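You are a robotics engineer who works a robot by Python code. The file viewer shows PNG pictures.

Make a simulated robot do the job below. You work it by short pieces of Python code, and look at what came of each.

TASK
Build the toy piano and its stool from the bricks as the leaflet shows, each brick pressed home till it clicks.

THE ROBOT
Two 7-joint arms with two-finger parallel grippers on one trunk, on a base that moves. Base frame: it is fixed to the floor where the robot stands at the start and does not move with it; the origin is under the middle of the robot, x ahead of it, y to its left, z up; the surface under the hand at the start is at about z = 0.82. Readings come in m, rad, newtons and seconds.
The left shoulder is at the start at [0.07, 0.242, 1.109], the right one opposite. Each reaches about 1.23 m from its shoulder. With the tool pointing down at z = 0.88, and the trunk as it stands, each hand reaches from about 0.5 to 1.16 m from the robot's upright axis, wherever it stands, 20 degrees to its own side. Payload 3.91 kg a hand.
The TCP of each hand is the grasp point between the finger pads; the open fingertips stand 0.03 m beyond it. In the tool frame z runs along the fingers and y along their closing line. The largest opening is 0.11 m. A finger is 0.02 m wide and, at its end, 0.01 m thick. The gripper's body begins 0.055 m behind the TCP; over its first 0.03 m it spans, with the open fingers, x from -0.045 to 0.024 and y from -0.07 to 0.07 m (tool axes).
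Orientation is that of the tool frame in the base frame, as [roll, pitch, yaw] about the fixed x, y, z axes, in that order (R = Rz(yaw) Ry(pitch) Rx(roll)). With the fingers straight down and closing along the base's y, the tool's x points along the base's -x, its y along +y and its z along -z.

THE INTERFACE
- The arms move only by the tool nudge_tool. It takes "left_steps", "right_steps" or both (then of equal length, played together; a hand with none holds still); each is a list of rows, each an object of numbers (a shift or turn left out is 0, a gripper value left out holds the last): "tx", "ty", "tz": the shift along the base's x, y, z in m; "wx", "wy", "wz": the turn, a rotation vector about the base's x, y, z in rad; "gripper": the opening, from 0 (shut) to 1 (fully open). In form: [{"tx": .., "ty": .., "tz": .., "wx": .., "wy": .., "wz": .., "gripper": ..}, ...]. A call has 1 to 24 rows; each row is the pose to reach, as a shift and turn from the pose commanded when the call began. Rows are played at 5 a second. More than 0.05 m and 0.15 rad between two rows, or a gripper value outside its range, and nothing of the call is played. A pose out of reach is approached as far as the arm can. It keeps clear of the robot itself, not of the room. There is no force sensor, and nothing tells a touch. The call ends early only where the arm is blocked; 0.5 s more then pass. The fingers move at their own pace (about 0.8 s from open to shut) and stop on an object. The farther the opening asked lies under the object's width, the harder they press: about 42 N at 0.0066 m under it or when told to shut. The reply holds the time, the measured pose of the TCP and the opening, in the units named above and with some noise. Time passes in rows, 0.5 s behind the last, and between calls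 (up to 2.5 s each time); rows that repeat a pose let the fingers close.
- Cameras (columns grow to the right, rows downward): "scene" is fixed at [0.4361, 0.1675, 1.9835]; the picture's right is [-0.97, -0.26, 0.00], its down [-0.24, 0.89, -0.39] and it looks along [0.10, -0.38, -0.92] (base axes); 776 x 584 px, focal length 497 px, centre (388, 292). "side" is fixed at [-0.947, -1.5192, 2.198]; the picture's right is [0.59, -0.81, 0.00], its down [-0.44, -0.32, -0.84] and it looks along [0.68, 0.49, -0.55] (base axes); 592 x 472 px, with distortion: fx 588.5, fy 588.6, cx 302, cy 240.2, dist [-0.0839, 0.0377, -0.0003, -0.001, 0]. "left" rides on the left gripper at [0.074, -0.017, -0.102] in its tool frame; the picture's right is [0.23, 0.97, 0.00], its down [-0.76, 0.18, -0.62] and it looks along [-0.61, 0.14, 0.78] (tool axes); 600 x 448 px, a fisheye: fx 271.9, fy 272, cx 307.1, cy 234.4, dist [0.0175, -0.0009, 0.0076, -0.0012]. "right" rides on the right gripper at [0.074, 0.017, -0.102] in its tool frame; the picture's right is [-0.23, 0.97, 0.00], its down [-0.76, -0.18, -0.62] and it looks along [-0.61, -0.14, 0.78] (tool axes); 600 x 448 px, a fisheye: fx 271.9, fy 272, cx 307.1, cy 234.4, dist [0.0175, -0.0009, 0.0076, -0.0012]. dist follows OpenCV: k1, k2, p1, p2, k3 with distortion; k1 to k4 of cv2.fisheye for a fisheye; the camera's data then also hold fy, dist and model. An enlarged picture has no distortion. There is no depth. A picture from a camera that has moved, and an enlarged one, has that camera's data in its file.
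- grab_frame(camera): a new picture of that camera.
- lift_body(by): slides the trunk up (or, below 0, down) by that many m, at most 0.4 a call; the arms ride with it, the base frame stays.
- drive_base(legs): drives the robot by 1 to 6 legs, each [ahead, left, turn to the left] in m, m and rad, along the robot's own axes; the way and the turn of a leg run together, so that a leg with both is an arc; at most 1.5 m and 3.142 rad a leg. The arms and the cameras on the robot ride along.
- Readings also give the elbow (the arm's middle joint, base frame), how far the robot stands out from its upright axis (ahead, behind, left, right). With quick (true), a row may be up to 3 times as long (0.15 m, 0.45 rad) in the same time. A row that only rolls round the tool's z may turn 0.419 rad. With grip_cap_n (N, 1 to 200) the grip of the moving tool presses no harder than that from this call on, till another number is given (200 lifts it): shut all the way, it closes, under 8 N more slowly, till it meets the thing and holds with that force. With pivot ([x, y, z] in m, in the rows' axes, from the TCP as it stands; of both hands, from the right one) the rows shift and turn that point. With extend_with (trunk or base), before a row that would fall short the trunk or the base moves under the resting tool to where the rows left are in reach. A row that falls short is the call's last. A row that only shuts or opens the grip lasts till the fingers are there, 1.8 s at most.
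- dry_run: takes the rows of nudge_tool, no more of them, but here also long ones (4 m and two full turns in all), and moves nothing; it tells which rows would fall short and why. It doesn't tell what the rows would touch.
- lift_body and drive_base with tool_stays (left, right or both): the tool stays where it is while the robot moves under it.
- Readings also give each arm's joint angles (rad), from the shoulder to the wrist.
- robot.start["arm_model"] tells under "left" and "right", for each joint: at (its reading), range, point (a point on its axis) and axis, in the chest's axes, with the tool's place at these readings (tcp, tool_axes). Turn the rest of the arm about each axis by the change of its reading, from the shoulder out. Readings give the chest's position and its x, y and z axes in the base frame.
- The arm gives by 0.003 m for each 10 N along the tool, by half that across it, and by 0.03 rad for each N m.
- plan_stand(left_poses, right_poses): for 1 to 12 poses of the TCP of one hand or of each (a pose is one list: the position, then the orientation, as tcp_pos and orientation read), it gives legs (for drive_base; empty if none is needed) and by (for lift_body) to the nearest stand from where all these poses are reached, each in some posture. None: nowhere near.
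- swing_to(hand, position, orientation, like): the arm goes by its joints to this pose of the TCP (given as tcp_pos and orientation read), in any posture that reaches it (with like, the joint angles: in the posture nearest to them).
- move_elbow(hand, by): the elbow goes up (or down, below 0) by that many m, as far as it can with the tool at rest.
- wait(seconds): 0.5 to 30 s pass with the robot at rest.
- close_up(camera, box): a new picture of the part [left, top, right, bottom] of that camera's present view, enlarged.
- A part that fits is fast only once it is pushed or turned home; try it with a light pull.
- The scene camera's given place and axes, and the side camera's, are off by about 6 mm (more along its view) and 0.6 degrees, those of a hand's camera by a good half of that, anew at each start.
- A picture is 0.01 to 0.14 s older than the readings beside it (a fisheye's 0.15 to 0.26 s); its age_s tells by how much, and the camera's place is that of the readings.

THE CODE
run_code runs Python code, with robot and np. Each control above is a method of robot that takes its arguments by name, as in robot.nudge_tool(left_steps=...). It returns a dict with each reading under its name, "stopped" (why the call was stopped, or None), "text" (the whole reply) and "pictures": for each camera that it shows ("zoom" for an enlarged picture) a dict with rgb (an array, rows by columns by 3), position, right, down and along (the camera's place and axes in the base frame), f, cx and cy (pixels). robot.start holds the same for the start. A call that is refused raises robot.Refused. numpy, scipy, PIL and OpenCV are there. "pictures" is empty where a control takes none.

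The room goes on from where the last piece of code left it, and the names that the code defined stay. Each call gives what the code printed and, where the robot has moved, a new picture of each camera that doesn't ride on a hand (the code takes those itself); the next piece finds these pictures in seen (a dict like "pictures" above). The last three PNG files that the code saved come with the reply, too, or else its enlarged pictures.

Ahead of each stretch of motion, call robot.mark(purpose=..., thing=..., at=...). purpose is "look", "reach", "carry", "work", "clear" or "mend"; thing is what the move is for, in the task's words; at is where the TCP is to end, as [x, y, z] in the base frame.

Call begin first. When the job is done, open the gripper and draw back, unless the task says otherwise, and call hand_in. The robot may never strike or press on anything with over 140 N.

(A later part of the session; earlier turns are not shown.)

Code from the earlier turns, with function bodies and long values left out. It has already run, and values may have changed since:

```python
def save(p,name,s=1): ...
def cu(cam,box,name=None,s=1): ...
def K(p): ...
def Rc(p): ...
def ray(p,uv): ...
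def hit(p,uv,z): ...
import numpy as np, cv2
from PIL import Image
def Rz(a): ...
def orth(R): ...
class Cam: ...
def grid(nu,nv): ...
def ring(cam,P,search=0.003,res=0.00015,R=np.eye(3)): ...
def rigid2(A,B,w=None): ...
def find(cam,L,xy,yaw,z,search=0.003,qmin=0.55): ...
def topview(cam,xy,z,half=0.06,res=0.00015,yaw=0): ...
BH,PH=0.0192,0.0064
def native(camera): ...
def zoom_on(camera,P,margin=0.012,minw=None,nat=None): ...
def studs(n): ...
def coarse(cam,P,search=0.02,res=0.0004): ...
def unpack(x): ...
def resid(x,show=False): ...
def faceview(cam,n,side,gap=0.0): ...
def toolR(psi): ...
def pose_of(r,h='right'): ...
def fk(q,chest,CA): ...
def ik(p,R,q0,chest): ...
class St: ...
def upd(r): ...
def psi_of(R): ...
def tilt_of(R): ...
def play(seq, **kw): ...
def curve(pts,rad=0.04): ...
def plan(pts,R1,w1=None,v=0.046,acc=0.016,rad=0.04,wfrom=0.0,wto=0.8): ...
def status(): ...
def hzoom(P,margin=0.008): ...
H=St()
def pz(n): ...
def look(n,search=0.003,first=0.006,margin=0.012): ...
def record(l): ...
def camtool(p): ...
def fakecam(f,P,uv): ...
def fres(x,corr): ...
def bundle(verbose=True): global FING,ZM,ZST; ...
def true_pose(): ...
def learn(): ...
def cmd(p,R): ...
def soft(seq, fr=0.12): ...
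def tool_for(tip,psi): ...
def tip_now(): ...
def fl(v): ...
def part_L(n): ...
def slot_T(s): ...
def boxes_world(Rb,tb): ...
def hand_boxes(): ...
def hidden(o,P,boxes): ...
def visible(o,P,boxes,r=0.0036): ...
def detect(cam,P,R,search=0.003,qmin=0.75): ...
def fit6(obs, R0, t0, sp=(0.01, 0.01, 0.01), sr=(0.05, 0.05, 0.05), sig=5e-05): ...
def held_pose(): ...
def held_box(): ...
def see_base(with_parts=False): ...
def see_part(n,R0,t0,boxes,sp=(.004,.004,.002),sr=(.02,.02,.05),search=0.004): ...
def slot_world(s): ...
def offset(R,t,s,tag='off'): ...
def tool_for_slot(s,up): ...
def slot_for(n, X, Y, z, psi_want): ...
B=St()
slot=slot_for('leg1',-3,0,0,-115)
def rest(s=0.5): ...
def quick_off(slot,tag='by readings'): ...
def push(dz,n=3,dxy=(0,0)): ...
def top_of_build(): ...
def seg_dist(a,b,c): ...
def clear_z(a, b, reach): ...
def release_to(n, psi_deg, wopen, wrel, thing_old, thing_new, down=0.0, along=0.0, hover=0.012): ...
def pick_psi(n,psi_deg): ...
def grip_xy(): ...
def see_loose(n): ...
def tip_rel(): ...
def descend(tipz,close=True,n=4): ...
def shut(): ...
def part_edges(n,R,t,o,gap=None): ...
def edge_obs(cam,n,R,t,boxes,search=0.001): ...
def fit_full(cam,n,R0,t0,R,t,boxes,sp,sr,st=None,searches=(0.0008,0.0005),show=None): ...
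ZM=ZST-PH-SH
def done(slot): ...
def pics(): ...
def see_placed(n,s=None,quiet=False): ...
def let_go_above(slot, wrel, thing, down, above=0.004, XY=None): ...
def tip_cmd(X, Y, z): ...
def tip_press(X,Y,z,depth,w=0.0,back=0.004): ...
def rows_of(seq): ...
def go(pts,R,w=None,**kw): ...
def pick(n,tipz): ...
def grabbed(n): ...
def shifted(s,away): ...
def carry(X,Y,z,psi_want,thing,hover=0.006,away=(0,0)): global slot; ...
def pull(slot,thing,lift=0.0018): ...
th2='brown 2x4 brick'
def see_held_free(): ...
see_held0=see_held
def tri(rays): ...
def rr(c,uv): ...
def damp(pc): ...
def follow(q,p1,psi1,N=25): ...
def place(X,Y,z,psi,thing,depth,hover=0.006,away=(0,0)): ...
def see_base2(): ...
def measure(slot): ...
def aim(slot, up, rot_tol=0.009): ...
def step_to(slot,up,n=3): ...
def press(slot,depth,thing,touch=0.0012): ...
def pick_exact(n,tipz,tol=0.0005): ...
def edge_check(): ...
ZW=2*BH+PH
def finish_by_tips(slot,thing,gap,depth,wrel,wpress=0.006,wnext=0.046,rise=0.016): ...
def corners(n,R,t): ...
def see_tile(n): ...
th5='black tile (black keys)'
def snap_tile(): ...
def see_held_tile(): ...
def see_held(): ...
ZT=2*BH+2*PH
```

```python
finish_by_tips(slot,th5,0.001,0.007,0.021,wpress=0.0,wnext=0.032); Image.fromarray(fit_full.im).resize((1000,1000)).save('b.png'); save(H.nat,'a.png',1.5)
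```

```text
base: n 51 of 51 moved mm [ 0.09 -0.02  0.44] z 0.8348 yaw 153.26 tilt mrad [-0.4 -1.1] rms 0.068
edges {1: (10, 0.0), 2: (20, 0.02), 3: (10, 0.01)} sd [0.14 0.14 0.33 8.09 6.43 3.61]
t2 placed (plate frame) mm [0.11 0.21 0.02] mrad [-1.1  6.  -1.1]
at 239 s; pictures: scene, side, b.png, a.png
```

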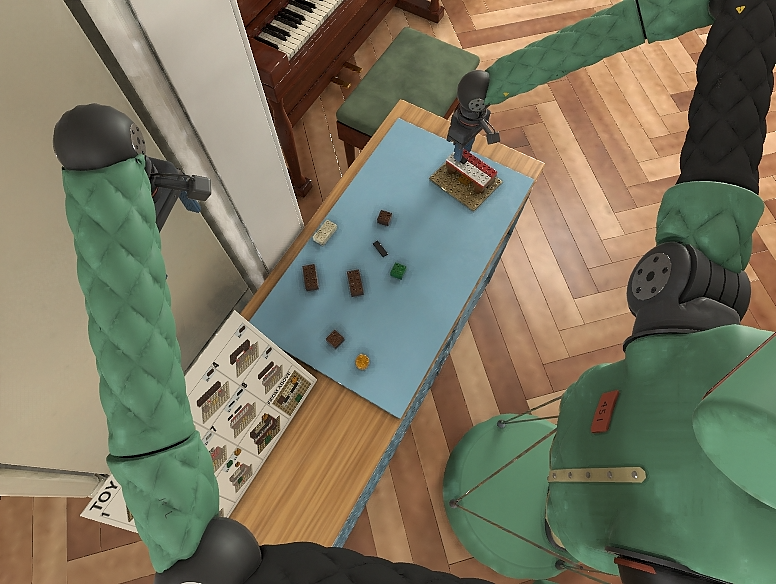

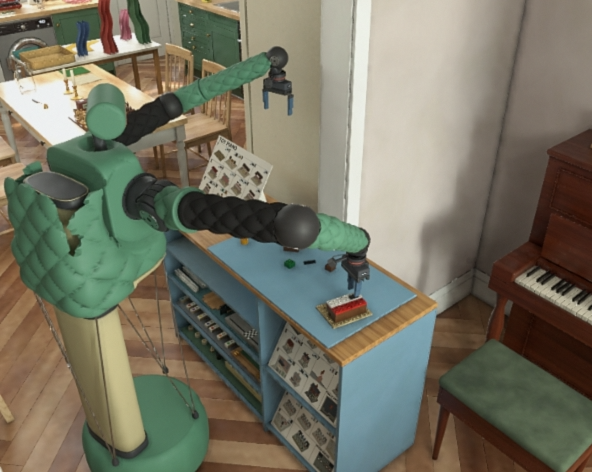

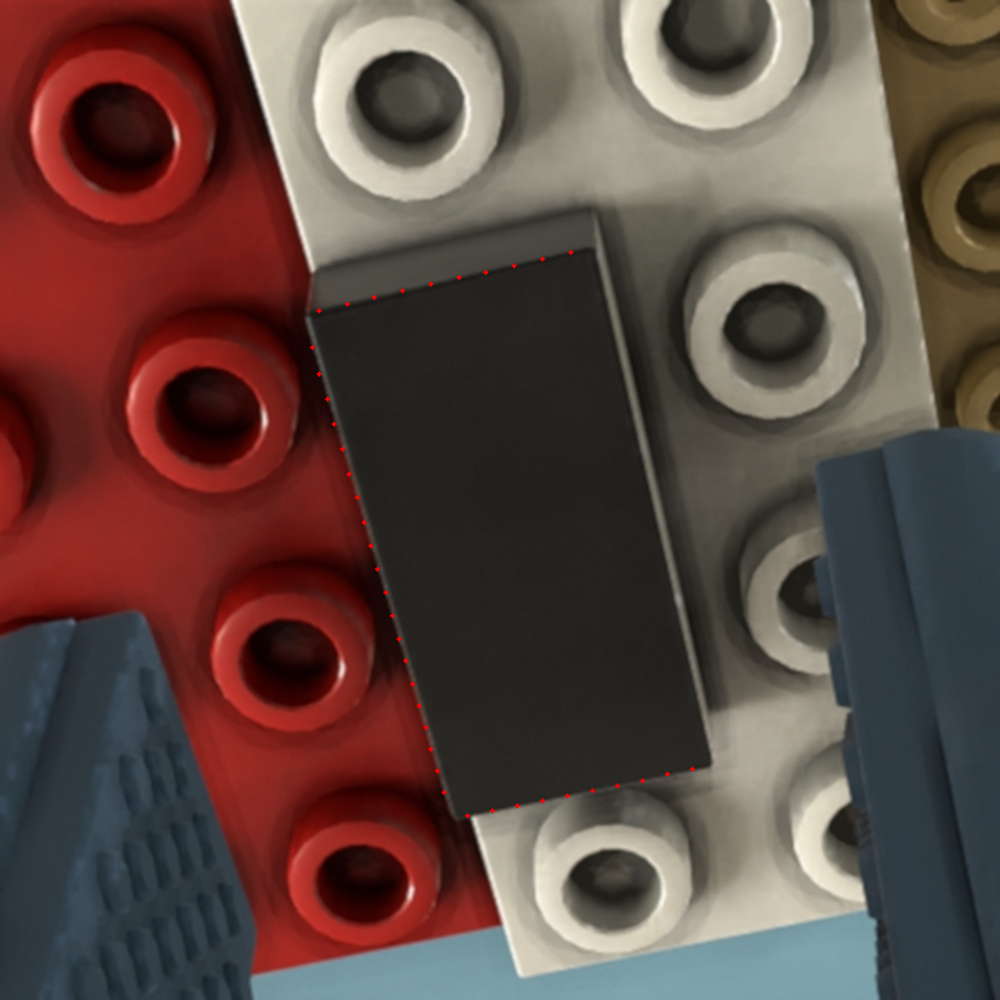

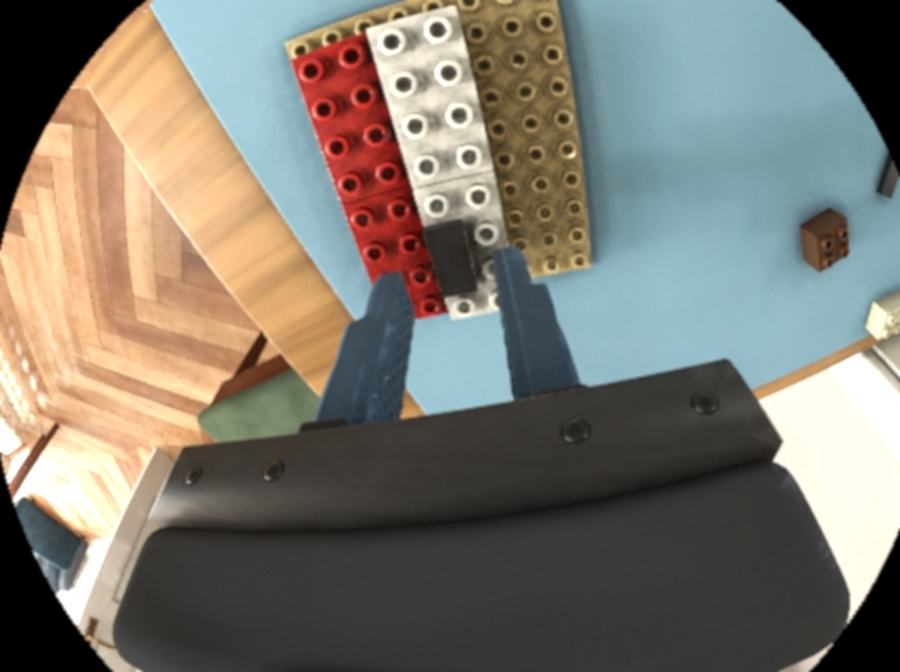

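```python
B.t[2]=ZM+PH; B.R=Rz(np.arctan2(B.R[1,0],B.R[0,0]))
release_to('t3',-40,0.032,None,None,th5,hover=0.008); pick_exact('t3',0.0036); im1=fit_full.im; snap_tile(); assert 0.013<H.w<0.016 and 0.0318<H.ht[2]<0.0345
d,v=place(1.5,0.5,ZT,-25,th5,0.004); Image.fromarray(np.hstack([im1,fit_full.im])).save('b.png'); save(H.nat,'a.png',1.5)
```

```text
t 242.2 tcp [ 0.6195 -0.427   0.877 ] err mm [-3.8  0.1  4.1] psi -40.03 rot err mrad [ 2.8 -3.3  3.8] w 0.0319 q [ 0.48  1.14 -0.71  2.04 -2.    1.58 -1.73]
tile t3 edges {2: (31, -0.0), 3: (2, 0.0), 5: (10, -0.0)} sd [0.07 0.11 0.23 1.   1.   3.58] d [ 0.9  -0.82  0.67] dyaw -0.06
tip from the grip point: tool x,y [ 3.02 -0.11] over the mat 18.2 yaw err mrad -0.1 tilt [1.3 3.4]
tile t3 edges {2: (29, -0.02), 5: (10, 0.0)} sd [0.26 0.73 1.93 1.   1.   3.78] d [-1.07 -0.02  0.62] dyaw 0.01
tip from the grip point: tool x,y [-0.48 -0.43] over the mat 2.74 yaw err mrad 0.2 tilt [1.9 2.5]
held: edges {1: (10, 0.0), 2: (11, -0.0), 3: (5, 0.0), 5: (10, -0.01)} sd [0.11 0.2  0.38 6.65 6.68 3.57] in tool mm [ 2.89 -0.12 33.72] tilt [ 0. -5.]
opening 0.0146
yaw in hand mrad 1.2
slot (1.5, 0.5, 0.051199999999999996, 3.141592653589793)
base: n 39 of 39 moved mm [-0.7   0.68  0.75] z 0.8351 yaw 153.23 tilt mrad [2.2 0.3] rms 0.043
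held: edges {1: (10, 0.05), 2: (10, -0.0), 3: (5, -0.04), 5: (10, -0.1)} sd [0.11 0.14 0.29 6.89 5.72 2.91] in tool mm [ 2.73 -0.57 34.07] tilt [ 2. -5.]
off (plate frame) mm [-0.76  1.19  6.34] mrad [-2.1  2.4 -8.6]
base: n 39 of 39 moved mm [-0.34 -0.53  0.05] z 0.8352 yaw 153.29 tilt mrad [-0.1  1.9] rms 0.046
held: edges {1: (10, 0.04), 2: (11, -0.01), 3: (5, -0.02), 5: (9, -0.09)} sd [0.11 0.14 0.28 6.87 5.72 2.67] in tool mm [ 2.61 -0.58 34.18] tilt [ 6. -4.]
off (plate frame) mm [-0.42  0.58  7.24] mrad [-1.6  6.7 -7.9]
base: n 38 of 38 moved mm [ 0.67 -0.59 -1.24] z 0.8339 yaw 153.23 tilt mrad [0.7 2.3] rms 0.041
held: edges {1: (10, 0.05), 2: (10, -0.0), 3: (5, -0.02), 5: (4, -0.06)} sd [0.11 0.14 0.28 6.87 5.83 2.93] in tool mm [ 2.54 -0.61 34.33] tilt [ 8. -3.]
off (plate frame) mm [1.32 0.16 3.52] mrad [ 1.1 10.9 -7.9]
on top of the studs
base: n 40 of 40 moved mm [1.16 1.26 1.04] z 0.8349 yaw 153.25 tilt mrad [-0.4 -0.9] rms 0.051
held: edges {1: (10, 0.05), 2: (10, 0.0), 3: (5, -0.01), 5: (9, -0.06)} sd [0.11 0.14 0.28 6.89 5.7  2.93] in tool mm [ 2.51 -0.62 34.41] tilt [ 8. -4.]
off (plate frame) mm [-0.45 -0.47  5.2 ] mrad [-0.6  8.5 -7.7]
base: n 38 of 38 moved mm [-1.51 -0.19 -0.49] z 0.8345 yaw 153.18 tilt mrad [ 1.6 -1.3] rms 0.051
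held: edges {1: (10, 0.05), 2: (10, -0.0), 3: (5, -0.01), 5: (9, -0.05)} sd [0.1  0.14 0.28 6.9  5.63 2.89] in tool mm [ 2.49 -0.64 34.42] tilt [ 9. -4.]
off (plate frame) mm [-0.28  0.33  2.42] mrad [-0.9 11.2 -6.4]
base: n 38 of 38 moved mm [-0.   -0.88  1.  ] z 0.8355 yaw 153.12 tilt mrad [1.4 1.5] rms 0.041
held: edges {1: (10, -0.05), 2: (10, -0.01), 3: (5, 0.01), 5: (10, 0.17)} sd [0.12 0.15 0.3  6.95 5.78 2.97] in tool mm [ 2.87 -0.56 33.95] tilt [ 1. -3.]
off (plate frame) mm [0.08 0.22 0.17] mrad [-1.   5.5 -7. ]
t 254.9 tcp [ 0.428  -0.6951  0.9209] err mm [-1.2  0.   6.3] psi -27.25 rot err mrad [-6.  -4.9 -4.3] w 0.0146 q [ 0.27  1.92 -0.94  2.08 -1.57  0.84 -2.37]
at 255 s; pictures: scene, side, b.png, a.png
```

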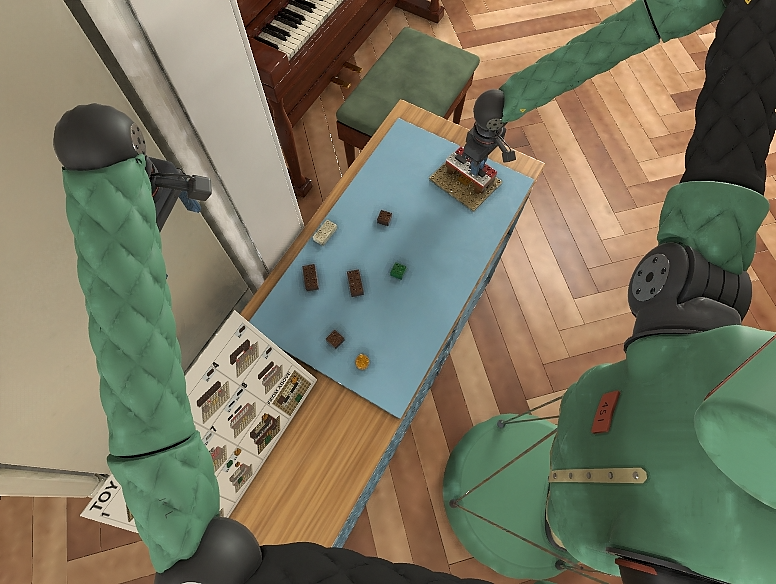

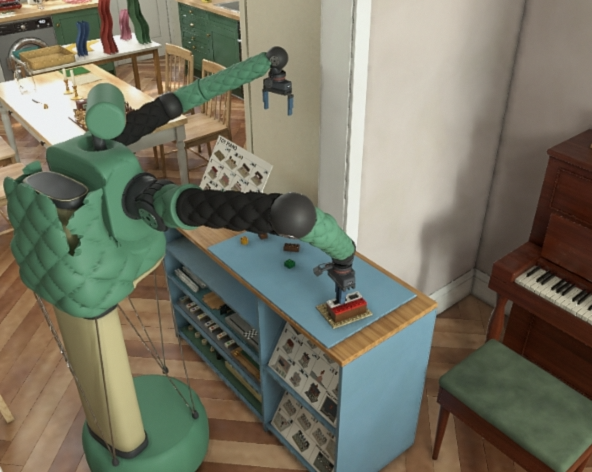

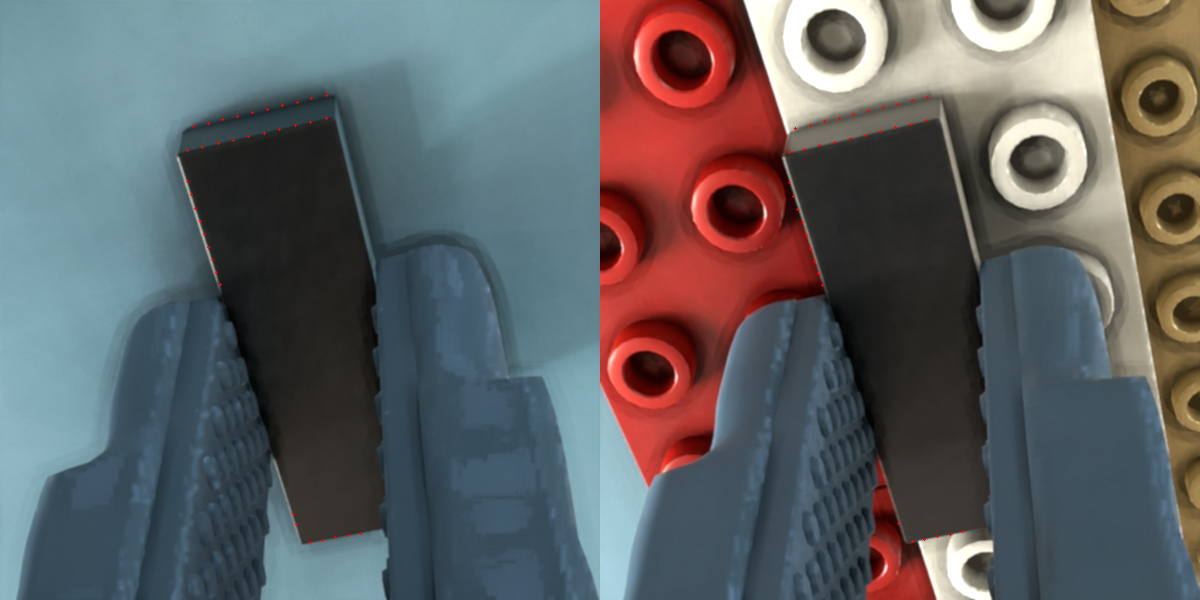

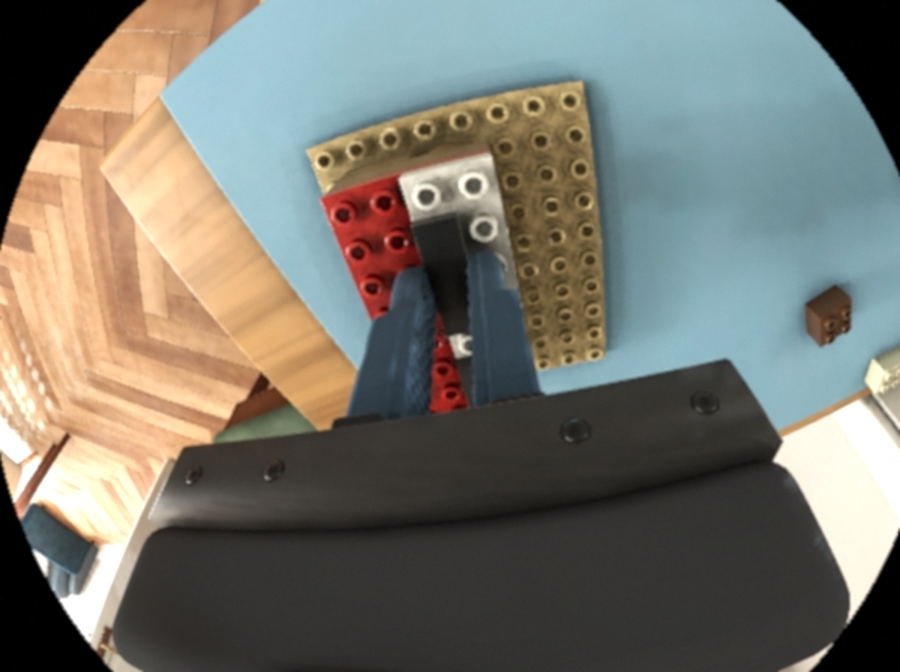

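```python
finish_by_tips(slot,th5,0.0005,0.008,0.021,wpress=0.0,wnext=0.046); Image.fromarray(fit_full.im).resize((1000,1000)).save('b.png'); save(H.nat,'a.png',1.5); see_placed('t2')
native('side'); c=zoom_on('side',slot_world(slot)[1],0.05); save(c.p,'c.png',2)
```

```text
base: n 43 of 44 moved mm [0.3  1.06 0.14] z 0.8345 yaw 153.46 tilt mrad [1.2 0.3] rms 0.061
edges {1: (10, -0.0), 2: (31, 0.0), 3: (10, 0.01)} sd [0.13 0.13 0.34 8.07 6.38 3.1 ]
t3 placed (plate frame) mm [ 0.03  0.07 -0.07] mrad [-2.2  3.6 -5.1]
edges {1: (10, 0.01), 2: (20, 0.02), 3: (10, 0.01)} sd [0.16 0.13 0.23 7.43 5.03 3.81]
t2 placed (plate frame) mm [ 0.06  0.2  -0.22] mrad [ 2.8  6.5 -0.6]
at 260 s; pictures: scene, side, b.png, a.png, c.png
```

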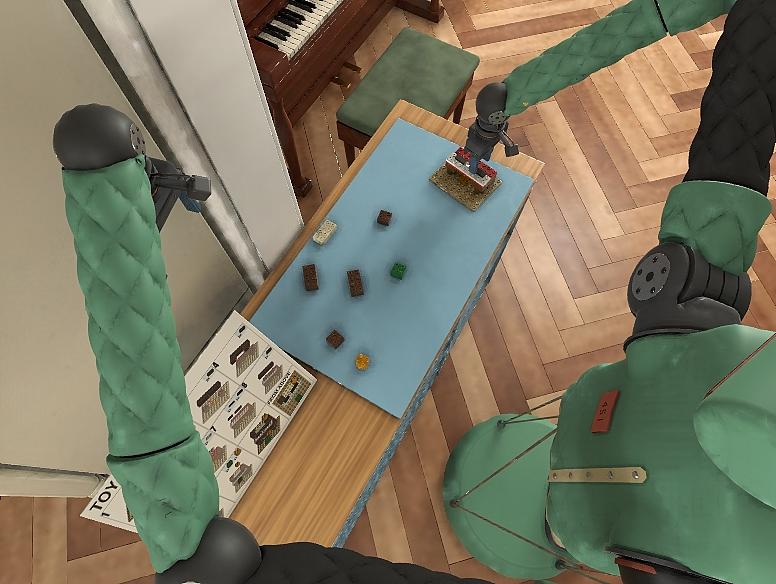

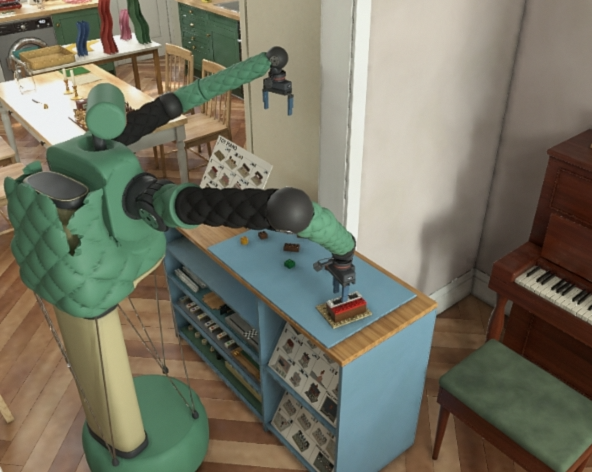

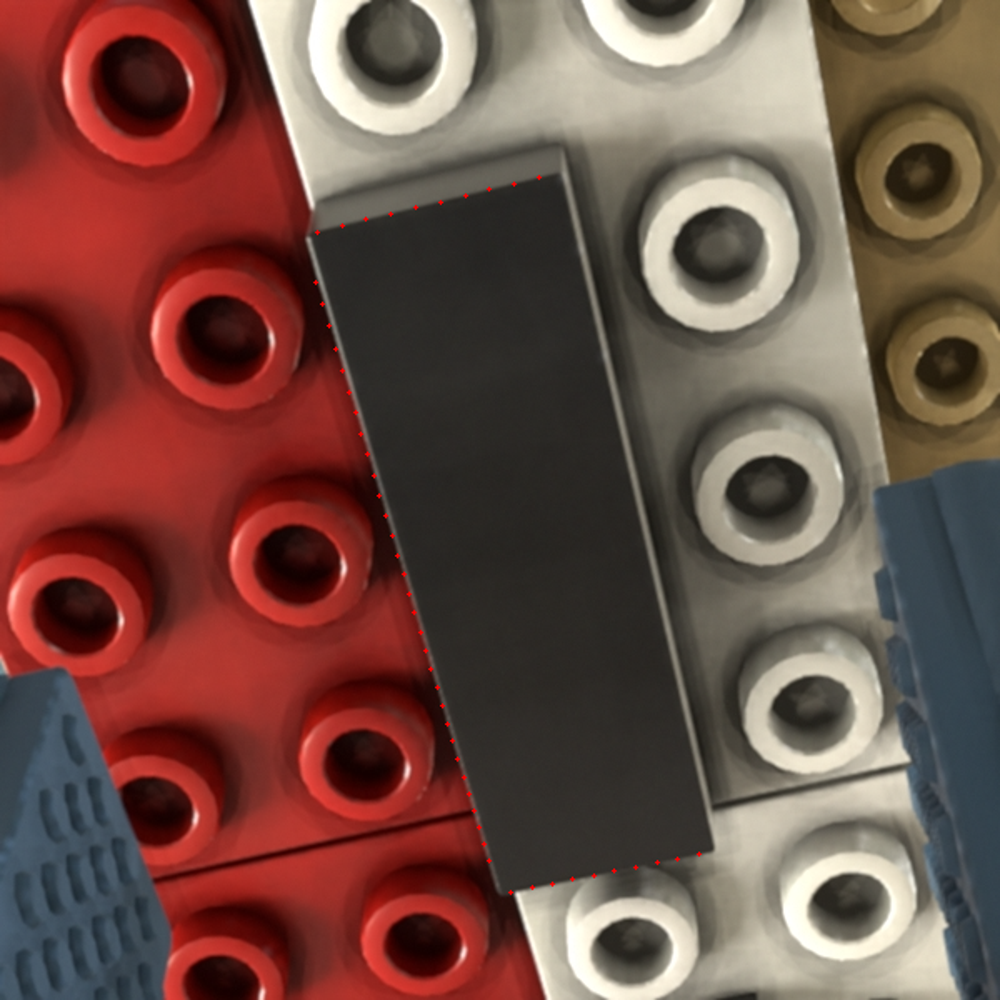

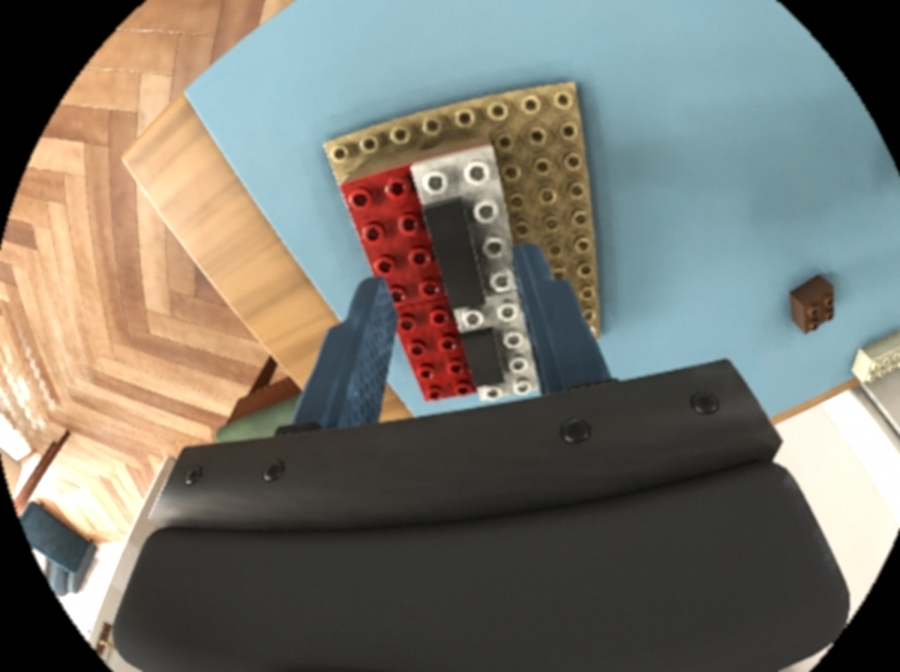

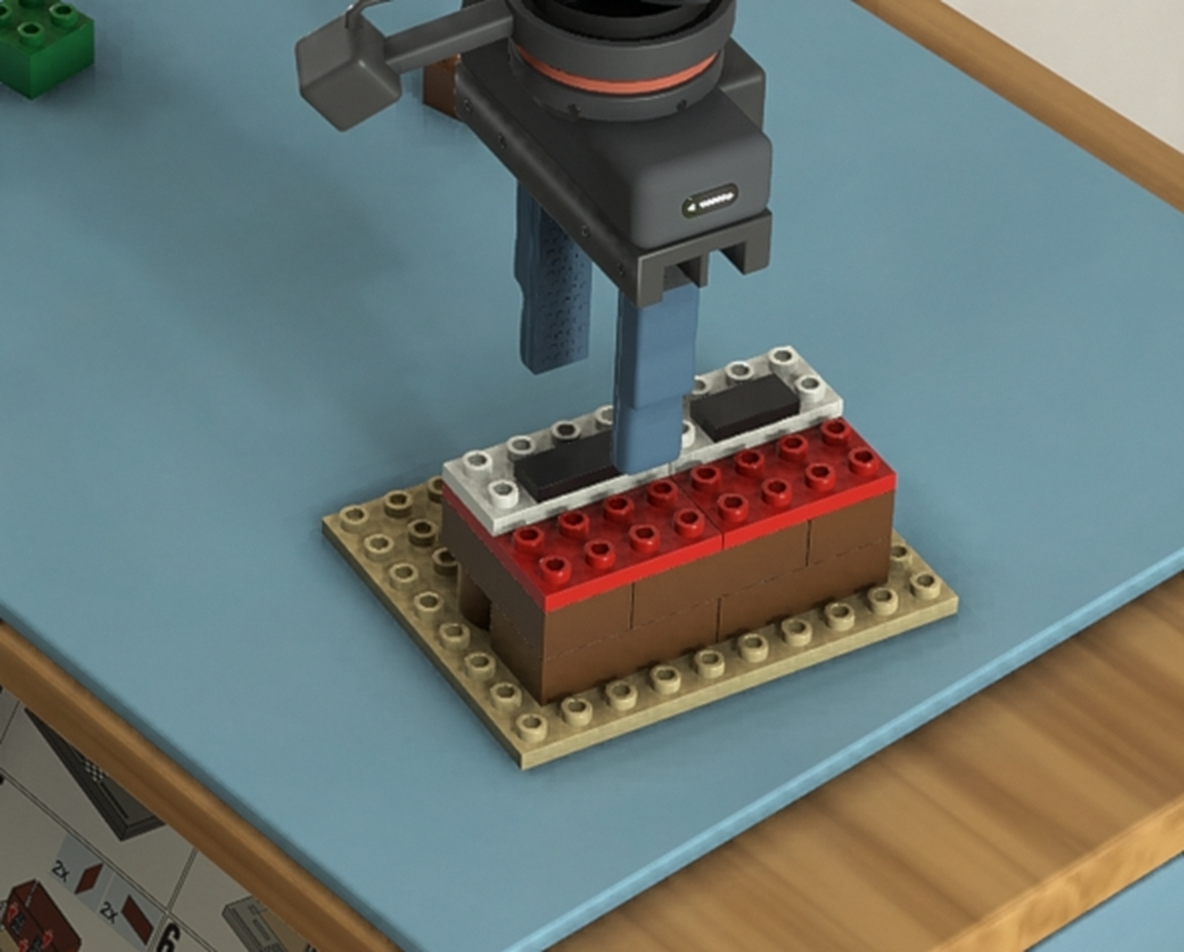

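```python
B.t[2]=ZM+PH; B.R=Rz(np.arctan2(B.R[1,0],B.R[0,0]))
release_to('b4',-63,0.046,None,None,th2); pick_exact('b4',0.0146); assert 0.029<H.w<0.032 and 0.042<H.ht[2]<0.046
d,v=place(-2,2,ZW,-25,th2,0.012,hover=0.015,away=(0,0.0015)); see_placed('b4',slot); pics()
```

```text
t 263.5 tcp [ 0.6564 -0.3136  0.8945] err mm [-2.9  0.2  4.4] psi -63.0 rot err mrad [-1.5 -0.8  2.2] w 0.0455 q [ 0.63  0.93 -0.79  2.03 -2.06  1.74 -1.2 ]
loose b4 n 8 rms 0.005 sd [0.04 0.09 0.12 1.62 1.67 0.6 ] d [-1.79 -0.03 -0.44] dyaw -0.01
tip from the grip point: tool x,y [-1.04  1.3 ] over the mat 35.94 yaw err mrad 1.8 tilt [-0.8  3.2]
loose b4 n 8 rms 0.012 sd [0.04 0.09 0.11 1.55 1.61 0.62] d [0.96 1.3  0.75] dyaw 0.07
tip from the grip point: tool x,y [ 0.04 -0.57] over the mat 14.56 yaw err mrad 1.7 tilt [0.4 2.9]
held: n 8 rms 0.014 sd [0.06 0.12 0.14 2.28 2.52 0.65] in tool mm [ 0.77 -0.43 43.49] tilt [ 6. -0.]
opening 0.0301
slot (-2, 2, 0.0448, 0.0)
base: n 33 of 33 moved mm [ 0.73  0.66 -1.29] z 0.8331 yaw 153.58 tilt mrad [-0.2 -0.6] rms 0.05
held: n 8 rms 0.015 sd [0.1  0.09 0.14 2.52 2.28 0.65] in tool mm [ 0.87 -0.34 43.41] tilt [ 4. -1.]
off (plate frame) mm [-0.31  0.7  17.91] mrad [ 1.8 -1.  -2.7]
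base: n 32 of 32 moved mm [-0.98 -0.53  1.44] z 0.8345 yaw 153.45 tilt mrad [-0.7 -1. ] rms 0.047
held: n 8 rms 0.012 sd [0.1  0.09 0.14 2.51 2.25 0.65] in tool mm [ 0.9  -0.36 43.46] tilt [ 3. -1.]
off (plate frame) mm [0.49 1.68 6.45] mrad [ 1.9 -2.1 -2.7]
base: n 29 of 30 moved mm [1.27 0.41 0.33] z 0.8348 yaw 153.38 tilt mrad [-1.2 -1.6] rms 0.035
held: n 8 rms 0.011 sd [0.1  0.09 0.14 2.5  2.24 0.65] in tool mm [ 0.93 -0.31 43.35] tilt [ 3. -2.]
off (plate frame) mm [-0.05  0.05  3.37] mrad [ 3.9 -2.3 -0.6]
base: n 30 of 30 moved mm [ 0.15 -0.28  0.86] z 0.8357 yaw 153.36 tilt mrad [-0.5 -0.5] rms 0.039
held: n 8 rms 0.012 sd [0.1  0.09 0.14 2.51 2.25 0.65] in tool mm [ 0.89 -0.27 43.23] tilt [ 6. -4.]
off (plate frame) mm [-0.07  0.08  0.12] mrad [ 1.4  1.3 -0.6]
t 274.9 tcp [ 0.4668 -0.7402  0.924 ] err mm [-0.7 -0.  15.6] psi -26.62 rot err mrad [-1.5  4.7 -5. ] w 0.0301 q [ 0.31  1.85 -0.91  1.93 -1.5   0.94 -2.5 ]
b4 studs 8 free fit mm [-0.09  0.1   0.01] | gap if centred mm 0.11 tilt [-0.  3.] rms 0.016
at 275 s; pictures: scene, side, a.png, b.png
```

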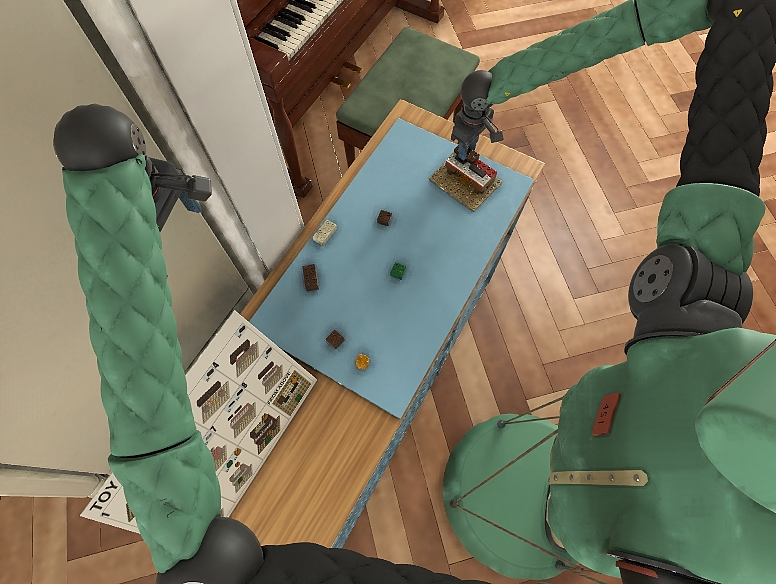

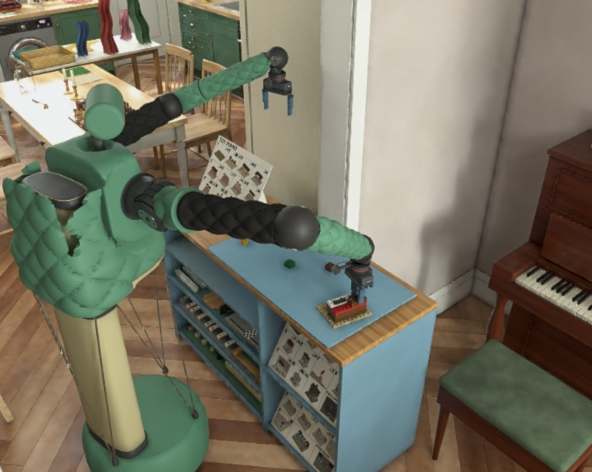

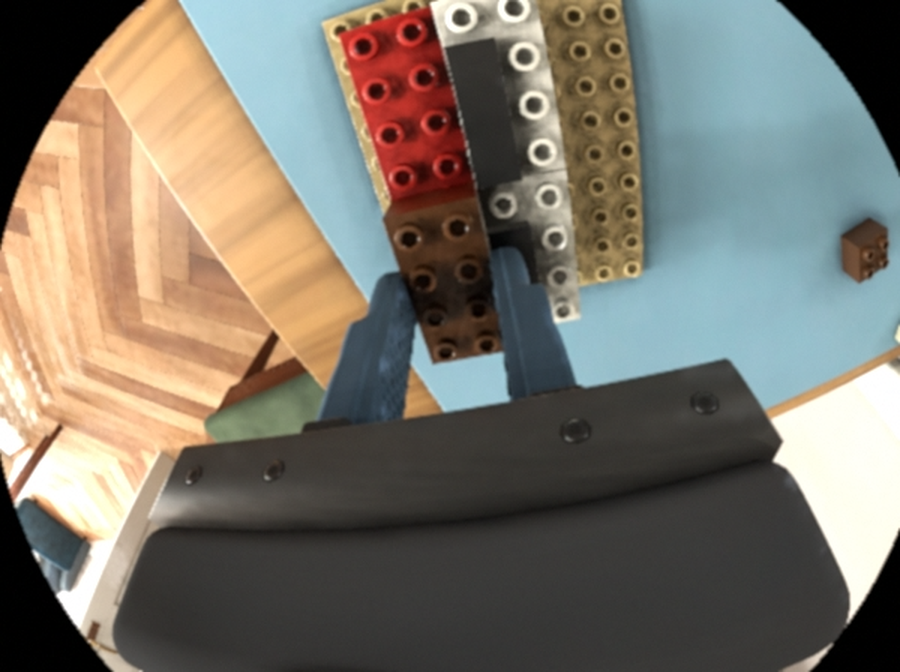

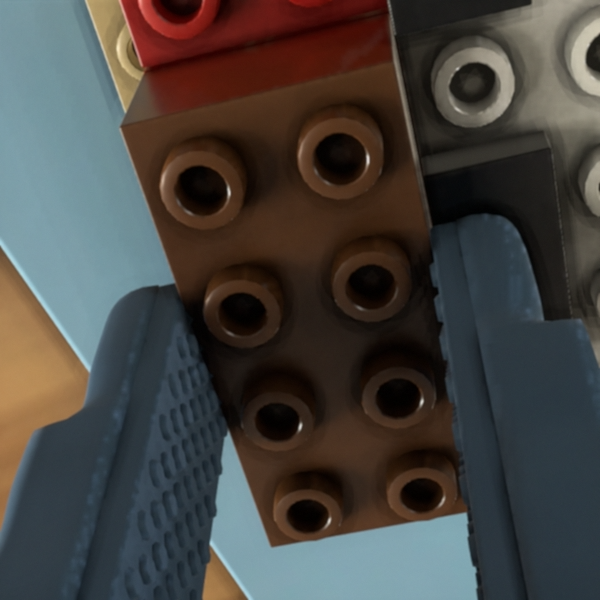

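```python
d,v=pull(slot,th2,0.0015); assert d[2]<0.0006
done(slot)
release_to('b5',-64,0.046,0.037,th2,th2,down=0.0008); pick_exact('b5',0.0151); assert 0.029<H.w<0.032 and 0.0425<H.ht[2]<0.046
d,v=place(2,2,ZW,-25,th2,0.012,hover=BH+0.006,away=(0.0014,0.0014)); see_placed('b5',slot); pics()
```

```text
base: n 31 of 31 moved mm [-0.73  0.5  -0.57] z 0.8351 yaw 153.36 tilt mrad [-2.9 -0.9] rms 0.042
held: n 8 rms 0.015 sd [0.1  0.09 0.14 2.52 2.28 0.66] in tool mm [ 0.87 -0.32 43.35] tilt [ 6. -4.]
off (plate frame) mm [-0.09  0.13  0.06] mrad [ 1.6  1.1 -0.7]
t 281.7 tcp [ 0.7692 -0.2977  0.893 ] err mm [-1.9  0.4  2.6] psi -63.06 rot err mrad [0.8 4.  3.2] w 0.0463 q [ 0.79  0.78 -0.86  1.77 -2.08  1.75 -1.3 ]
loose b5 n 8 rms 0.008 sd [0.04 0.09 0.12 1.62 1.67 0.6 ] d [-1.13  0.19  0.17] dyaw -0.01
tip from the grip point: tool x,y [0.93 0.23] over the mat 35.28 yaw err mrad 10.5 tilt [-1.9 10.5]
loose b5 n 8 rms 0.008 sd [0.04 0.09 0.11 1.55 1.62 0.6 ] d [-0.81  0.45 -0.54] dyaw -0.0
tip from the grip point: tool x,y [-0.74 -0.43] over the mat 15.09 yaw err mrad -3.5 tilt [ 1.9 -0.3]
held: n 8 rms 0.014 sd [0.06 0.12 0.14 2.31 2.56 0.65] in tool mm [ 1.66 -0.48 44.62] tilt [3. 7.]
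opening 0.0303
slot (2, 2, 0.0448, 0.0)
base: n 31 of 31 moved mm [-0.16  0.2   0.13] z 0.8345 yaw 153.38 tilt mrad [ 1.5 -1. ] rms 0.04
held: n 8 rms 0.014 sd [0.1  0.09 0.14 2.54 2.3  0.64] in tool mm [ 1.72 -0.47 44.76] tilt [1. 5.]
off (plate frame) mm [ 2.51  0.19 29.04] mrad [-2.6  6.4  0.2]
base: n 28 of 29 moved mm [ 0.31  0.07 -0.28] z 0.8342 yaw 153.38 tilt mrad [0.6 0.4] rms 0.039
held: n 8 rms 0.014 sd [0.1  0.09 0.14 2.55 2.3  0.65] in tool mm [ 1.74 -0.42 44.62] tilt [1. 5.]
off (plate frame) mm [1.82 1.2  7.48] mrad [-3.3  7.   0.3]
base: n 29 of 30 moved mm [ 0.47 -1.62  0.52] z 0.8347 yaw 153.36 tilt mrad [0.9 1.1] rms 0.037
held: n 8 rms 0.013 sd [0.1  0.09 0.14 2.54 2.3  0.65] in tool mm [ 1.71 -0.45 44.74] tilt [1. 5.]
off (plate frame) mm [0.61 0.61 6.17] mrad [-4.6  6.2  0.2]
base: n 30 of 30 moved mm [-1.54  0.55 -0.33] z 0.8344 yaw 153.51 tilt mrad [ 1.1 -0.3] rms 0.039
held: n 8 rms 0.014 sd [0.1  0.09 0.14 2.55 2.3  0.65] in tool mm [ 1.73 -0.41 44.65] tilt [2. 5.]
off (plate frame) mm [-0.19 -0.05  3.09] mrad [-3.3  6.9 -0.8]
base: n 30 of 30 moved mm [ 0.25 -0.32  0.2 ] z 0.8346 yaw 153.51 tilt mrad [0.6 0.4] rms 0.039
held: n 8 rms 0.012 sd [0.1  0.09 0.14 2.53 2.28 0.65] in tool mm [ 1.75 -0.42 44.58] tilt [1. 3.]
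off (plate frame) mm [-0.2  -0.01 -0.33] mrad [-0.3  2.  -0.4]
t 295.4 tcp [ 0.4084 -0.7129  0.9245] err mm [-2.7 -0.3 14.9] psi -26.45 rot err mrad [-4.1  1.   1.9] w 0.0303 q [ 0.38  1.94 -1.05  2.06 -1.54  0.85 -2.45]
b5 studs 8 free fit mm [-0.2   0.   -0.38] | gap if centred mm -0.17 tilt [-2. -1.] rms 0.017
at 295 s; pictures: scene, side, a.png, b.png
```

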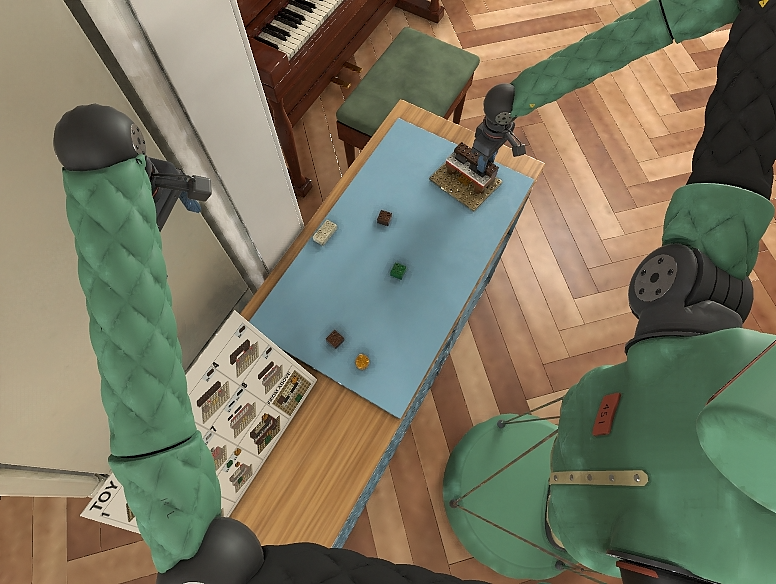

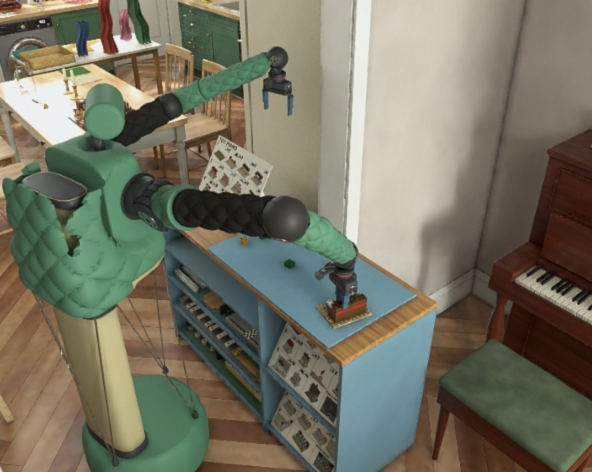

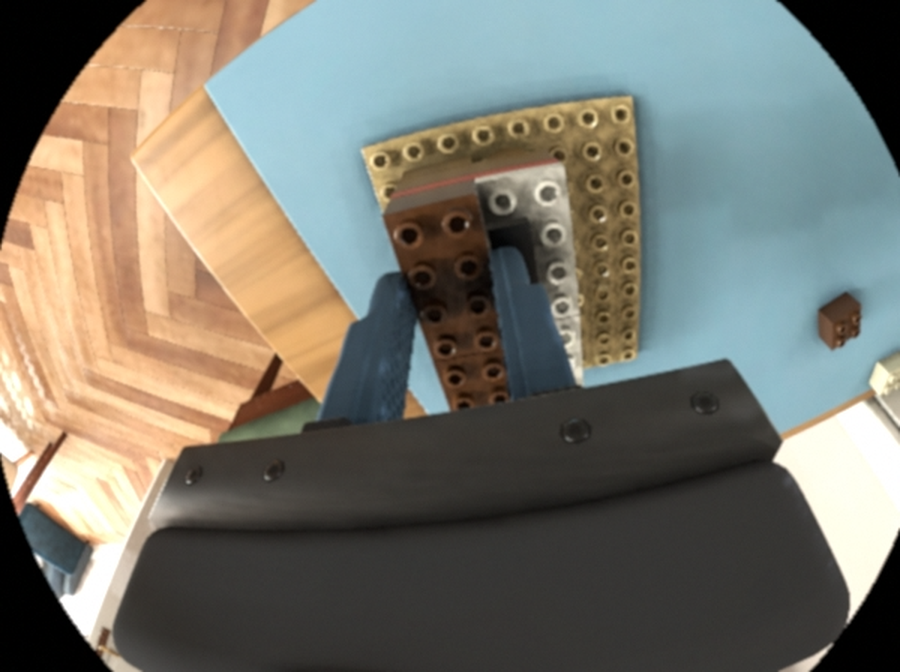

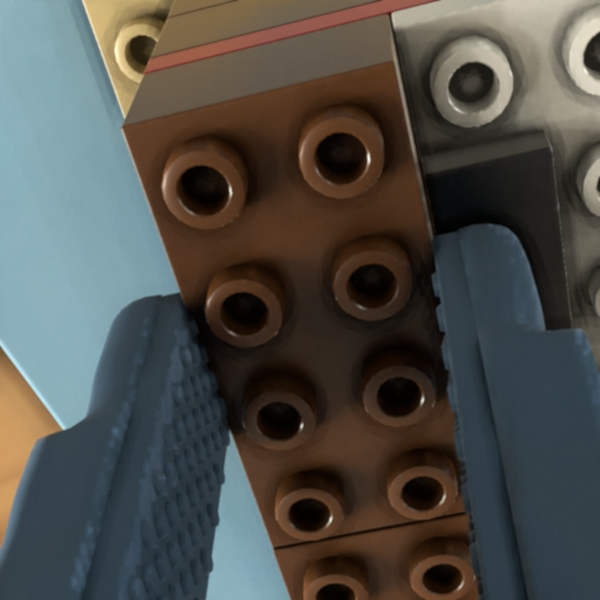

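```python
d,v=pull(slot,th2,0.0015); assert d[2]<0.0006
done(slot); th6='cream 2x4 brick (music sheet)'; Z9=ZW+BH
release_to('cream',-108,0.046,0.037,th2,th6,down=0.001); pick('cream',0.009); assert 0.029<H.w<0.032 and H.ht[2]>0.033
d,v=place(0,2,Z9,-25,th6,0.012); see_placed('cream',slot); pics()
```

```text
base: n 30 of 30 moved mm [-0.08 -0.55  0.37] z 0.835 yaw 153.42 tilt mrad [ 1.2 -4.1] rms 0.039
held: n 8 rms 0.012 sd [0.1  0.09 0.14 2.53 2.28 0.64] in tool mm [ 1.76 -0.37 44.47] tilt [1. 3.]
off (plate frame) mm [-0.19 -0.02 -0.26] mrad [-0.3  2.5 -0.2]
t 301.8 tcp [ 0.773  -0.4344  0.8904] err mm [-3.6  0.3  1.8] psi -108.32 rot err mrad [-1.5  2.4  0.2] w 0.0463 q [ 0.72  0.93 -0.77  1.7  -2.04  1.68 -0.71]
loose cream n 8 rms 0.033 sd [0.06 0.09 0.13 1.69 1.73 0.72] d [-1.08  0.65  0.75] dyaw 0.04
tip from the grip point: tool x,y [-2.24 -0.27] over the mat 31.46 yaw err mrad -0.8 tilt [-0.9  3.8]
held: n 8 rms 0.027 sd [0.09 0.11 0.14 2.32 2.76 0.7 ] in tool mm [ 1.1  -0.32 39.29] tilt [11.  1.]
opening 0.0303
slot (0, 2, 0.064, 0.0)
base: n 36 of 36 moved mm [0.42 1.   0.16] z 0.8345 yaw 153.45 tilt mrad [0.6 0.8] rms 0.046
held: n 8 rms 0.033 sd [0.11 0.1  0.15 2.78 2.38 0.68] in tool mm [ 1.12 -0.47 39.48] tilt [8. 5.]
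off (plate frame) mm [-2.68 -3.2   9.97] mrad [-1.2  5.6 -2.8]
base: n 36 of 36 moved mm [-0.66 -0.46  1.41] z 0.8359 yaw 153.39 tilt mrad [1.1 1.6] rms 0.045
held: n 8 rms 0.032 sd [0.11 0.1  0.15 2.76 2.36 0.67] in tool mm [ 1.12 -0.38 39.44] tilt [9. 2.]
off (plate frame) mm [-0.56  0.78  6.26] mrad [-3.5  5.5 -2.6]
base: n 37 of 37 moved mm [-0.31  0.86 -0.79] z 0.8351 yaw 153.45 tilt mrad [ 2.2 -0.1] rms 0.048
held: n 8 rms 0.027 sd [0.1  0.1  0.14 2.7  2.34 0.66] in tool mm [ 1.1  -0.45 39.49] tilt [9. 4.]
off (plate frame) mm [-0.16  0.18  3.23] mrad [-2.7  6.4 -3.6]
base: n 37 of 37 moved mm [ 0.94 -1.67 -0.79] z 0.8344 yaw 153.41 tilt mrad [0.7 0.6] rms 0.042
held: n 8 rms 0.028 sd [0.1  0.1  0.14 2.71 2.33 0.66] in tool mm [ 1.13 -0.47 39.54] tilt [6. 4.]
off (plate frame) mm [-0.19  0.2  -0.24] mrad [-1.2  4.7 -3.5]
t 313.0 tcp [ 0.4359 -0.7272  0.9393] err mm [-1.8  0.2 14.6] psi -26.73 rot err mrad [-3.2 -2.3 -1.8] w 0.0303 q [ 0.4   1.91 -1.    2.01 -1.5   0.92 -2.49]
cream studs 8 free fit mm [-0.1   0.23 -0.15] | gap if centred mm -0.01 tilt [1. 7.] rms 0.033
at 313 s; pictures: scene, side, a.png, b.png
```

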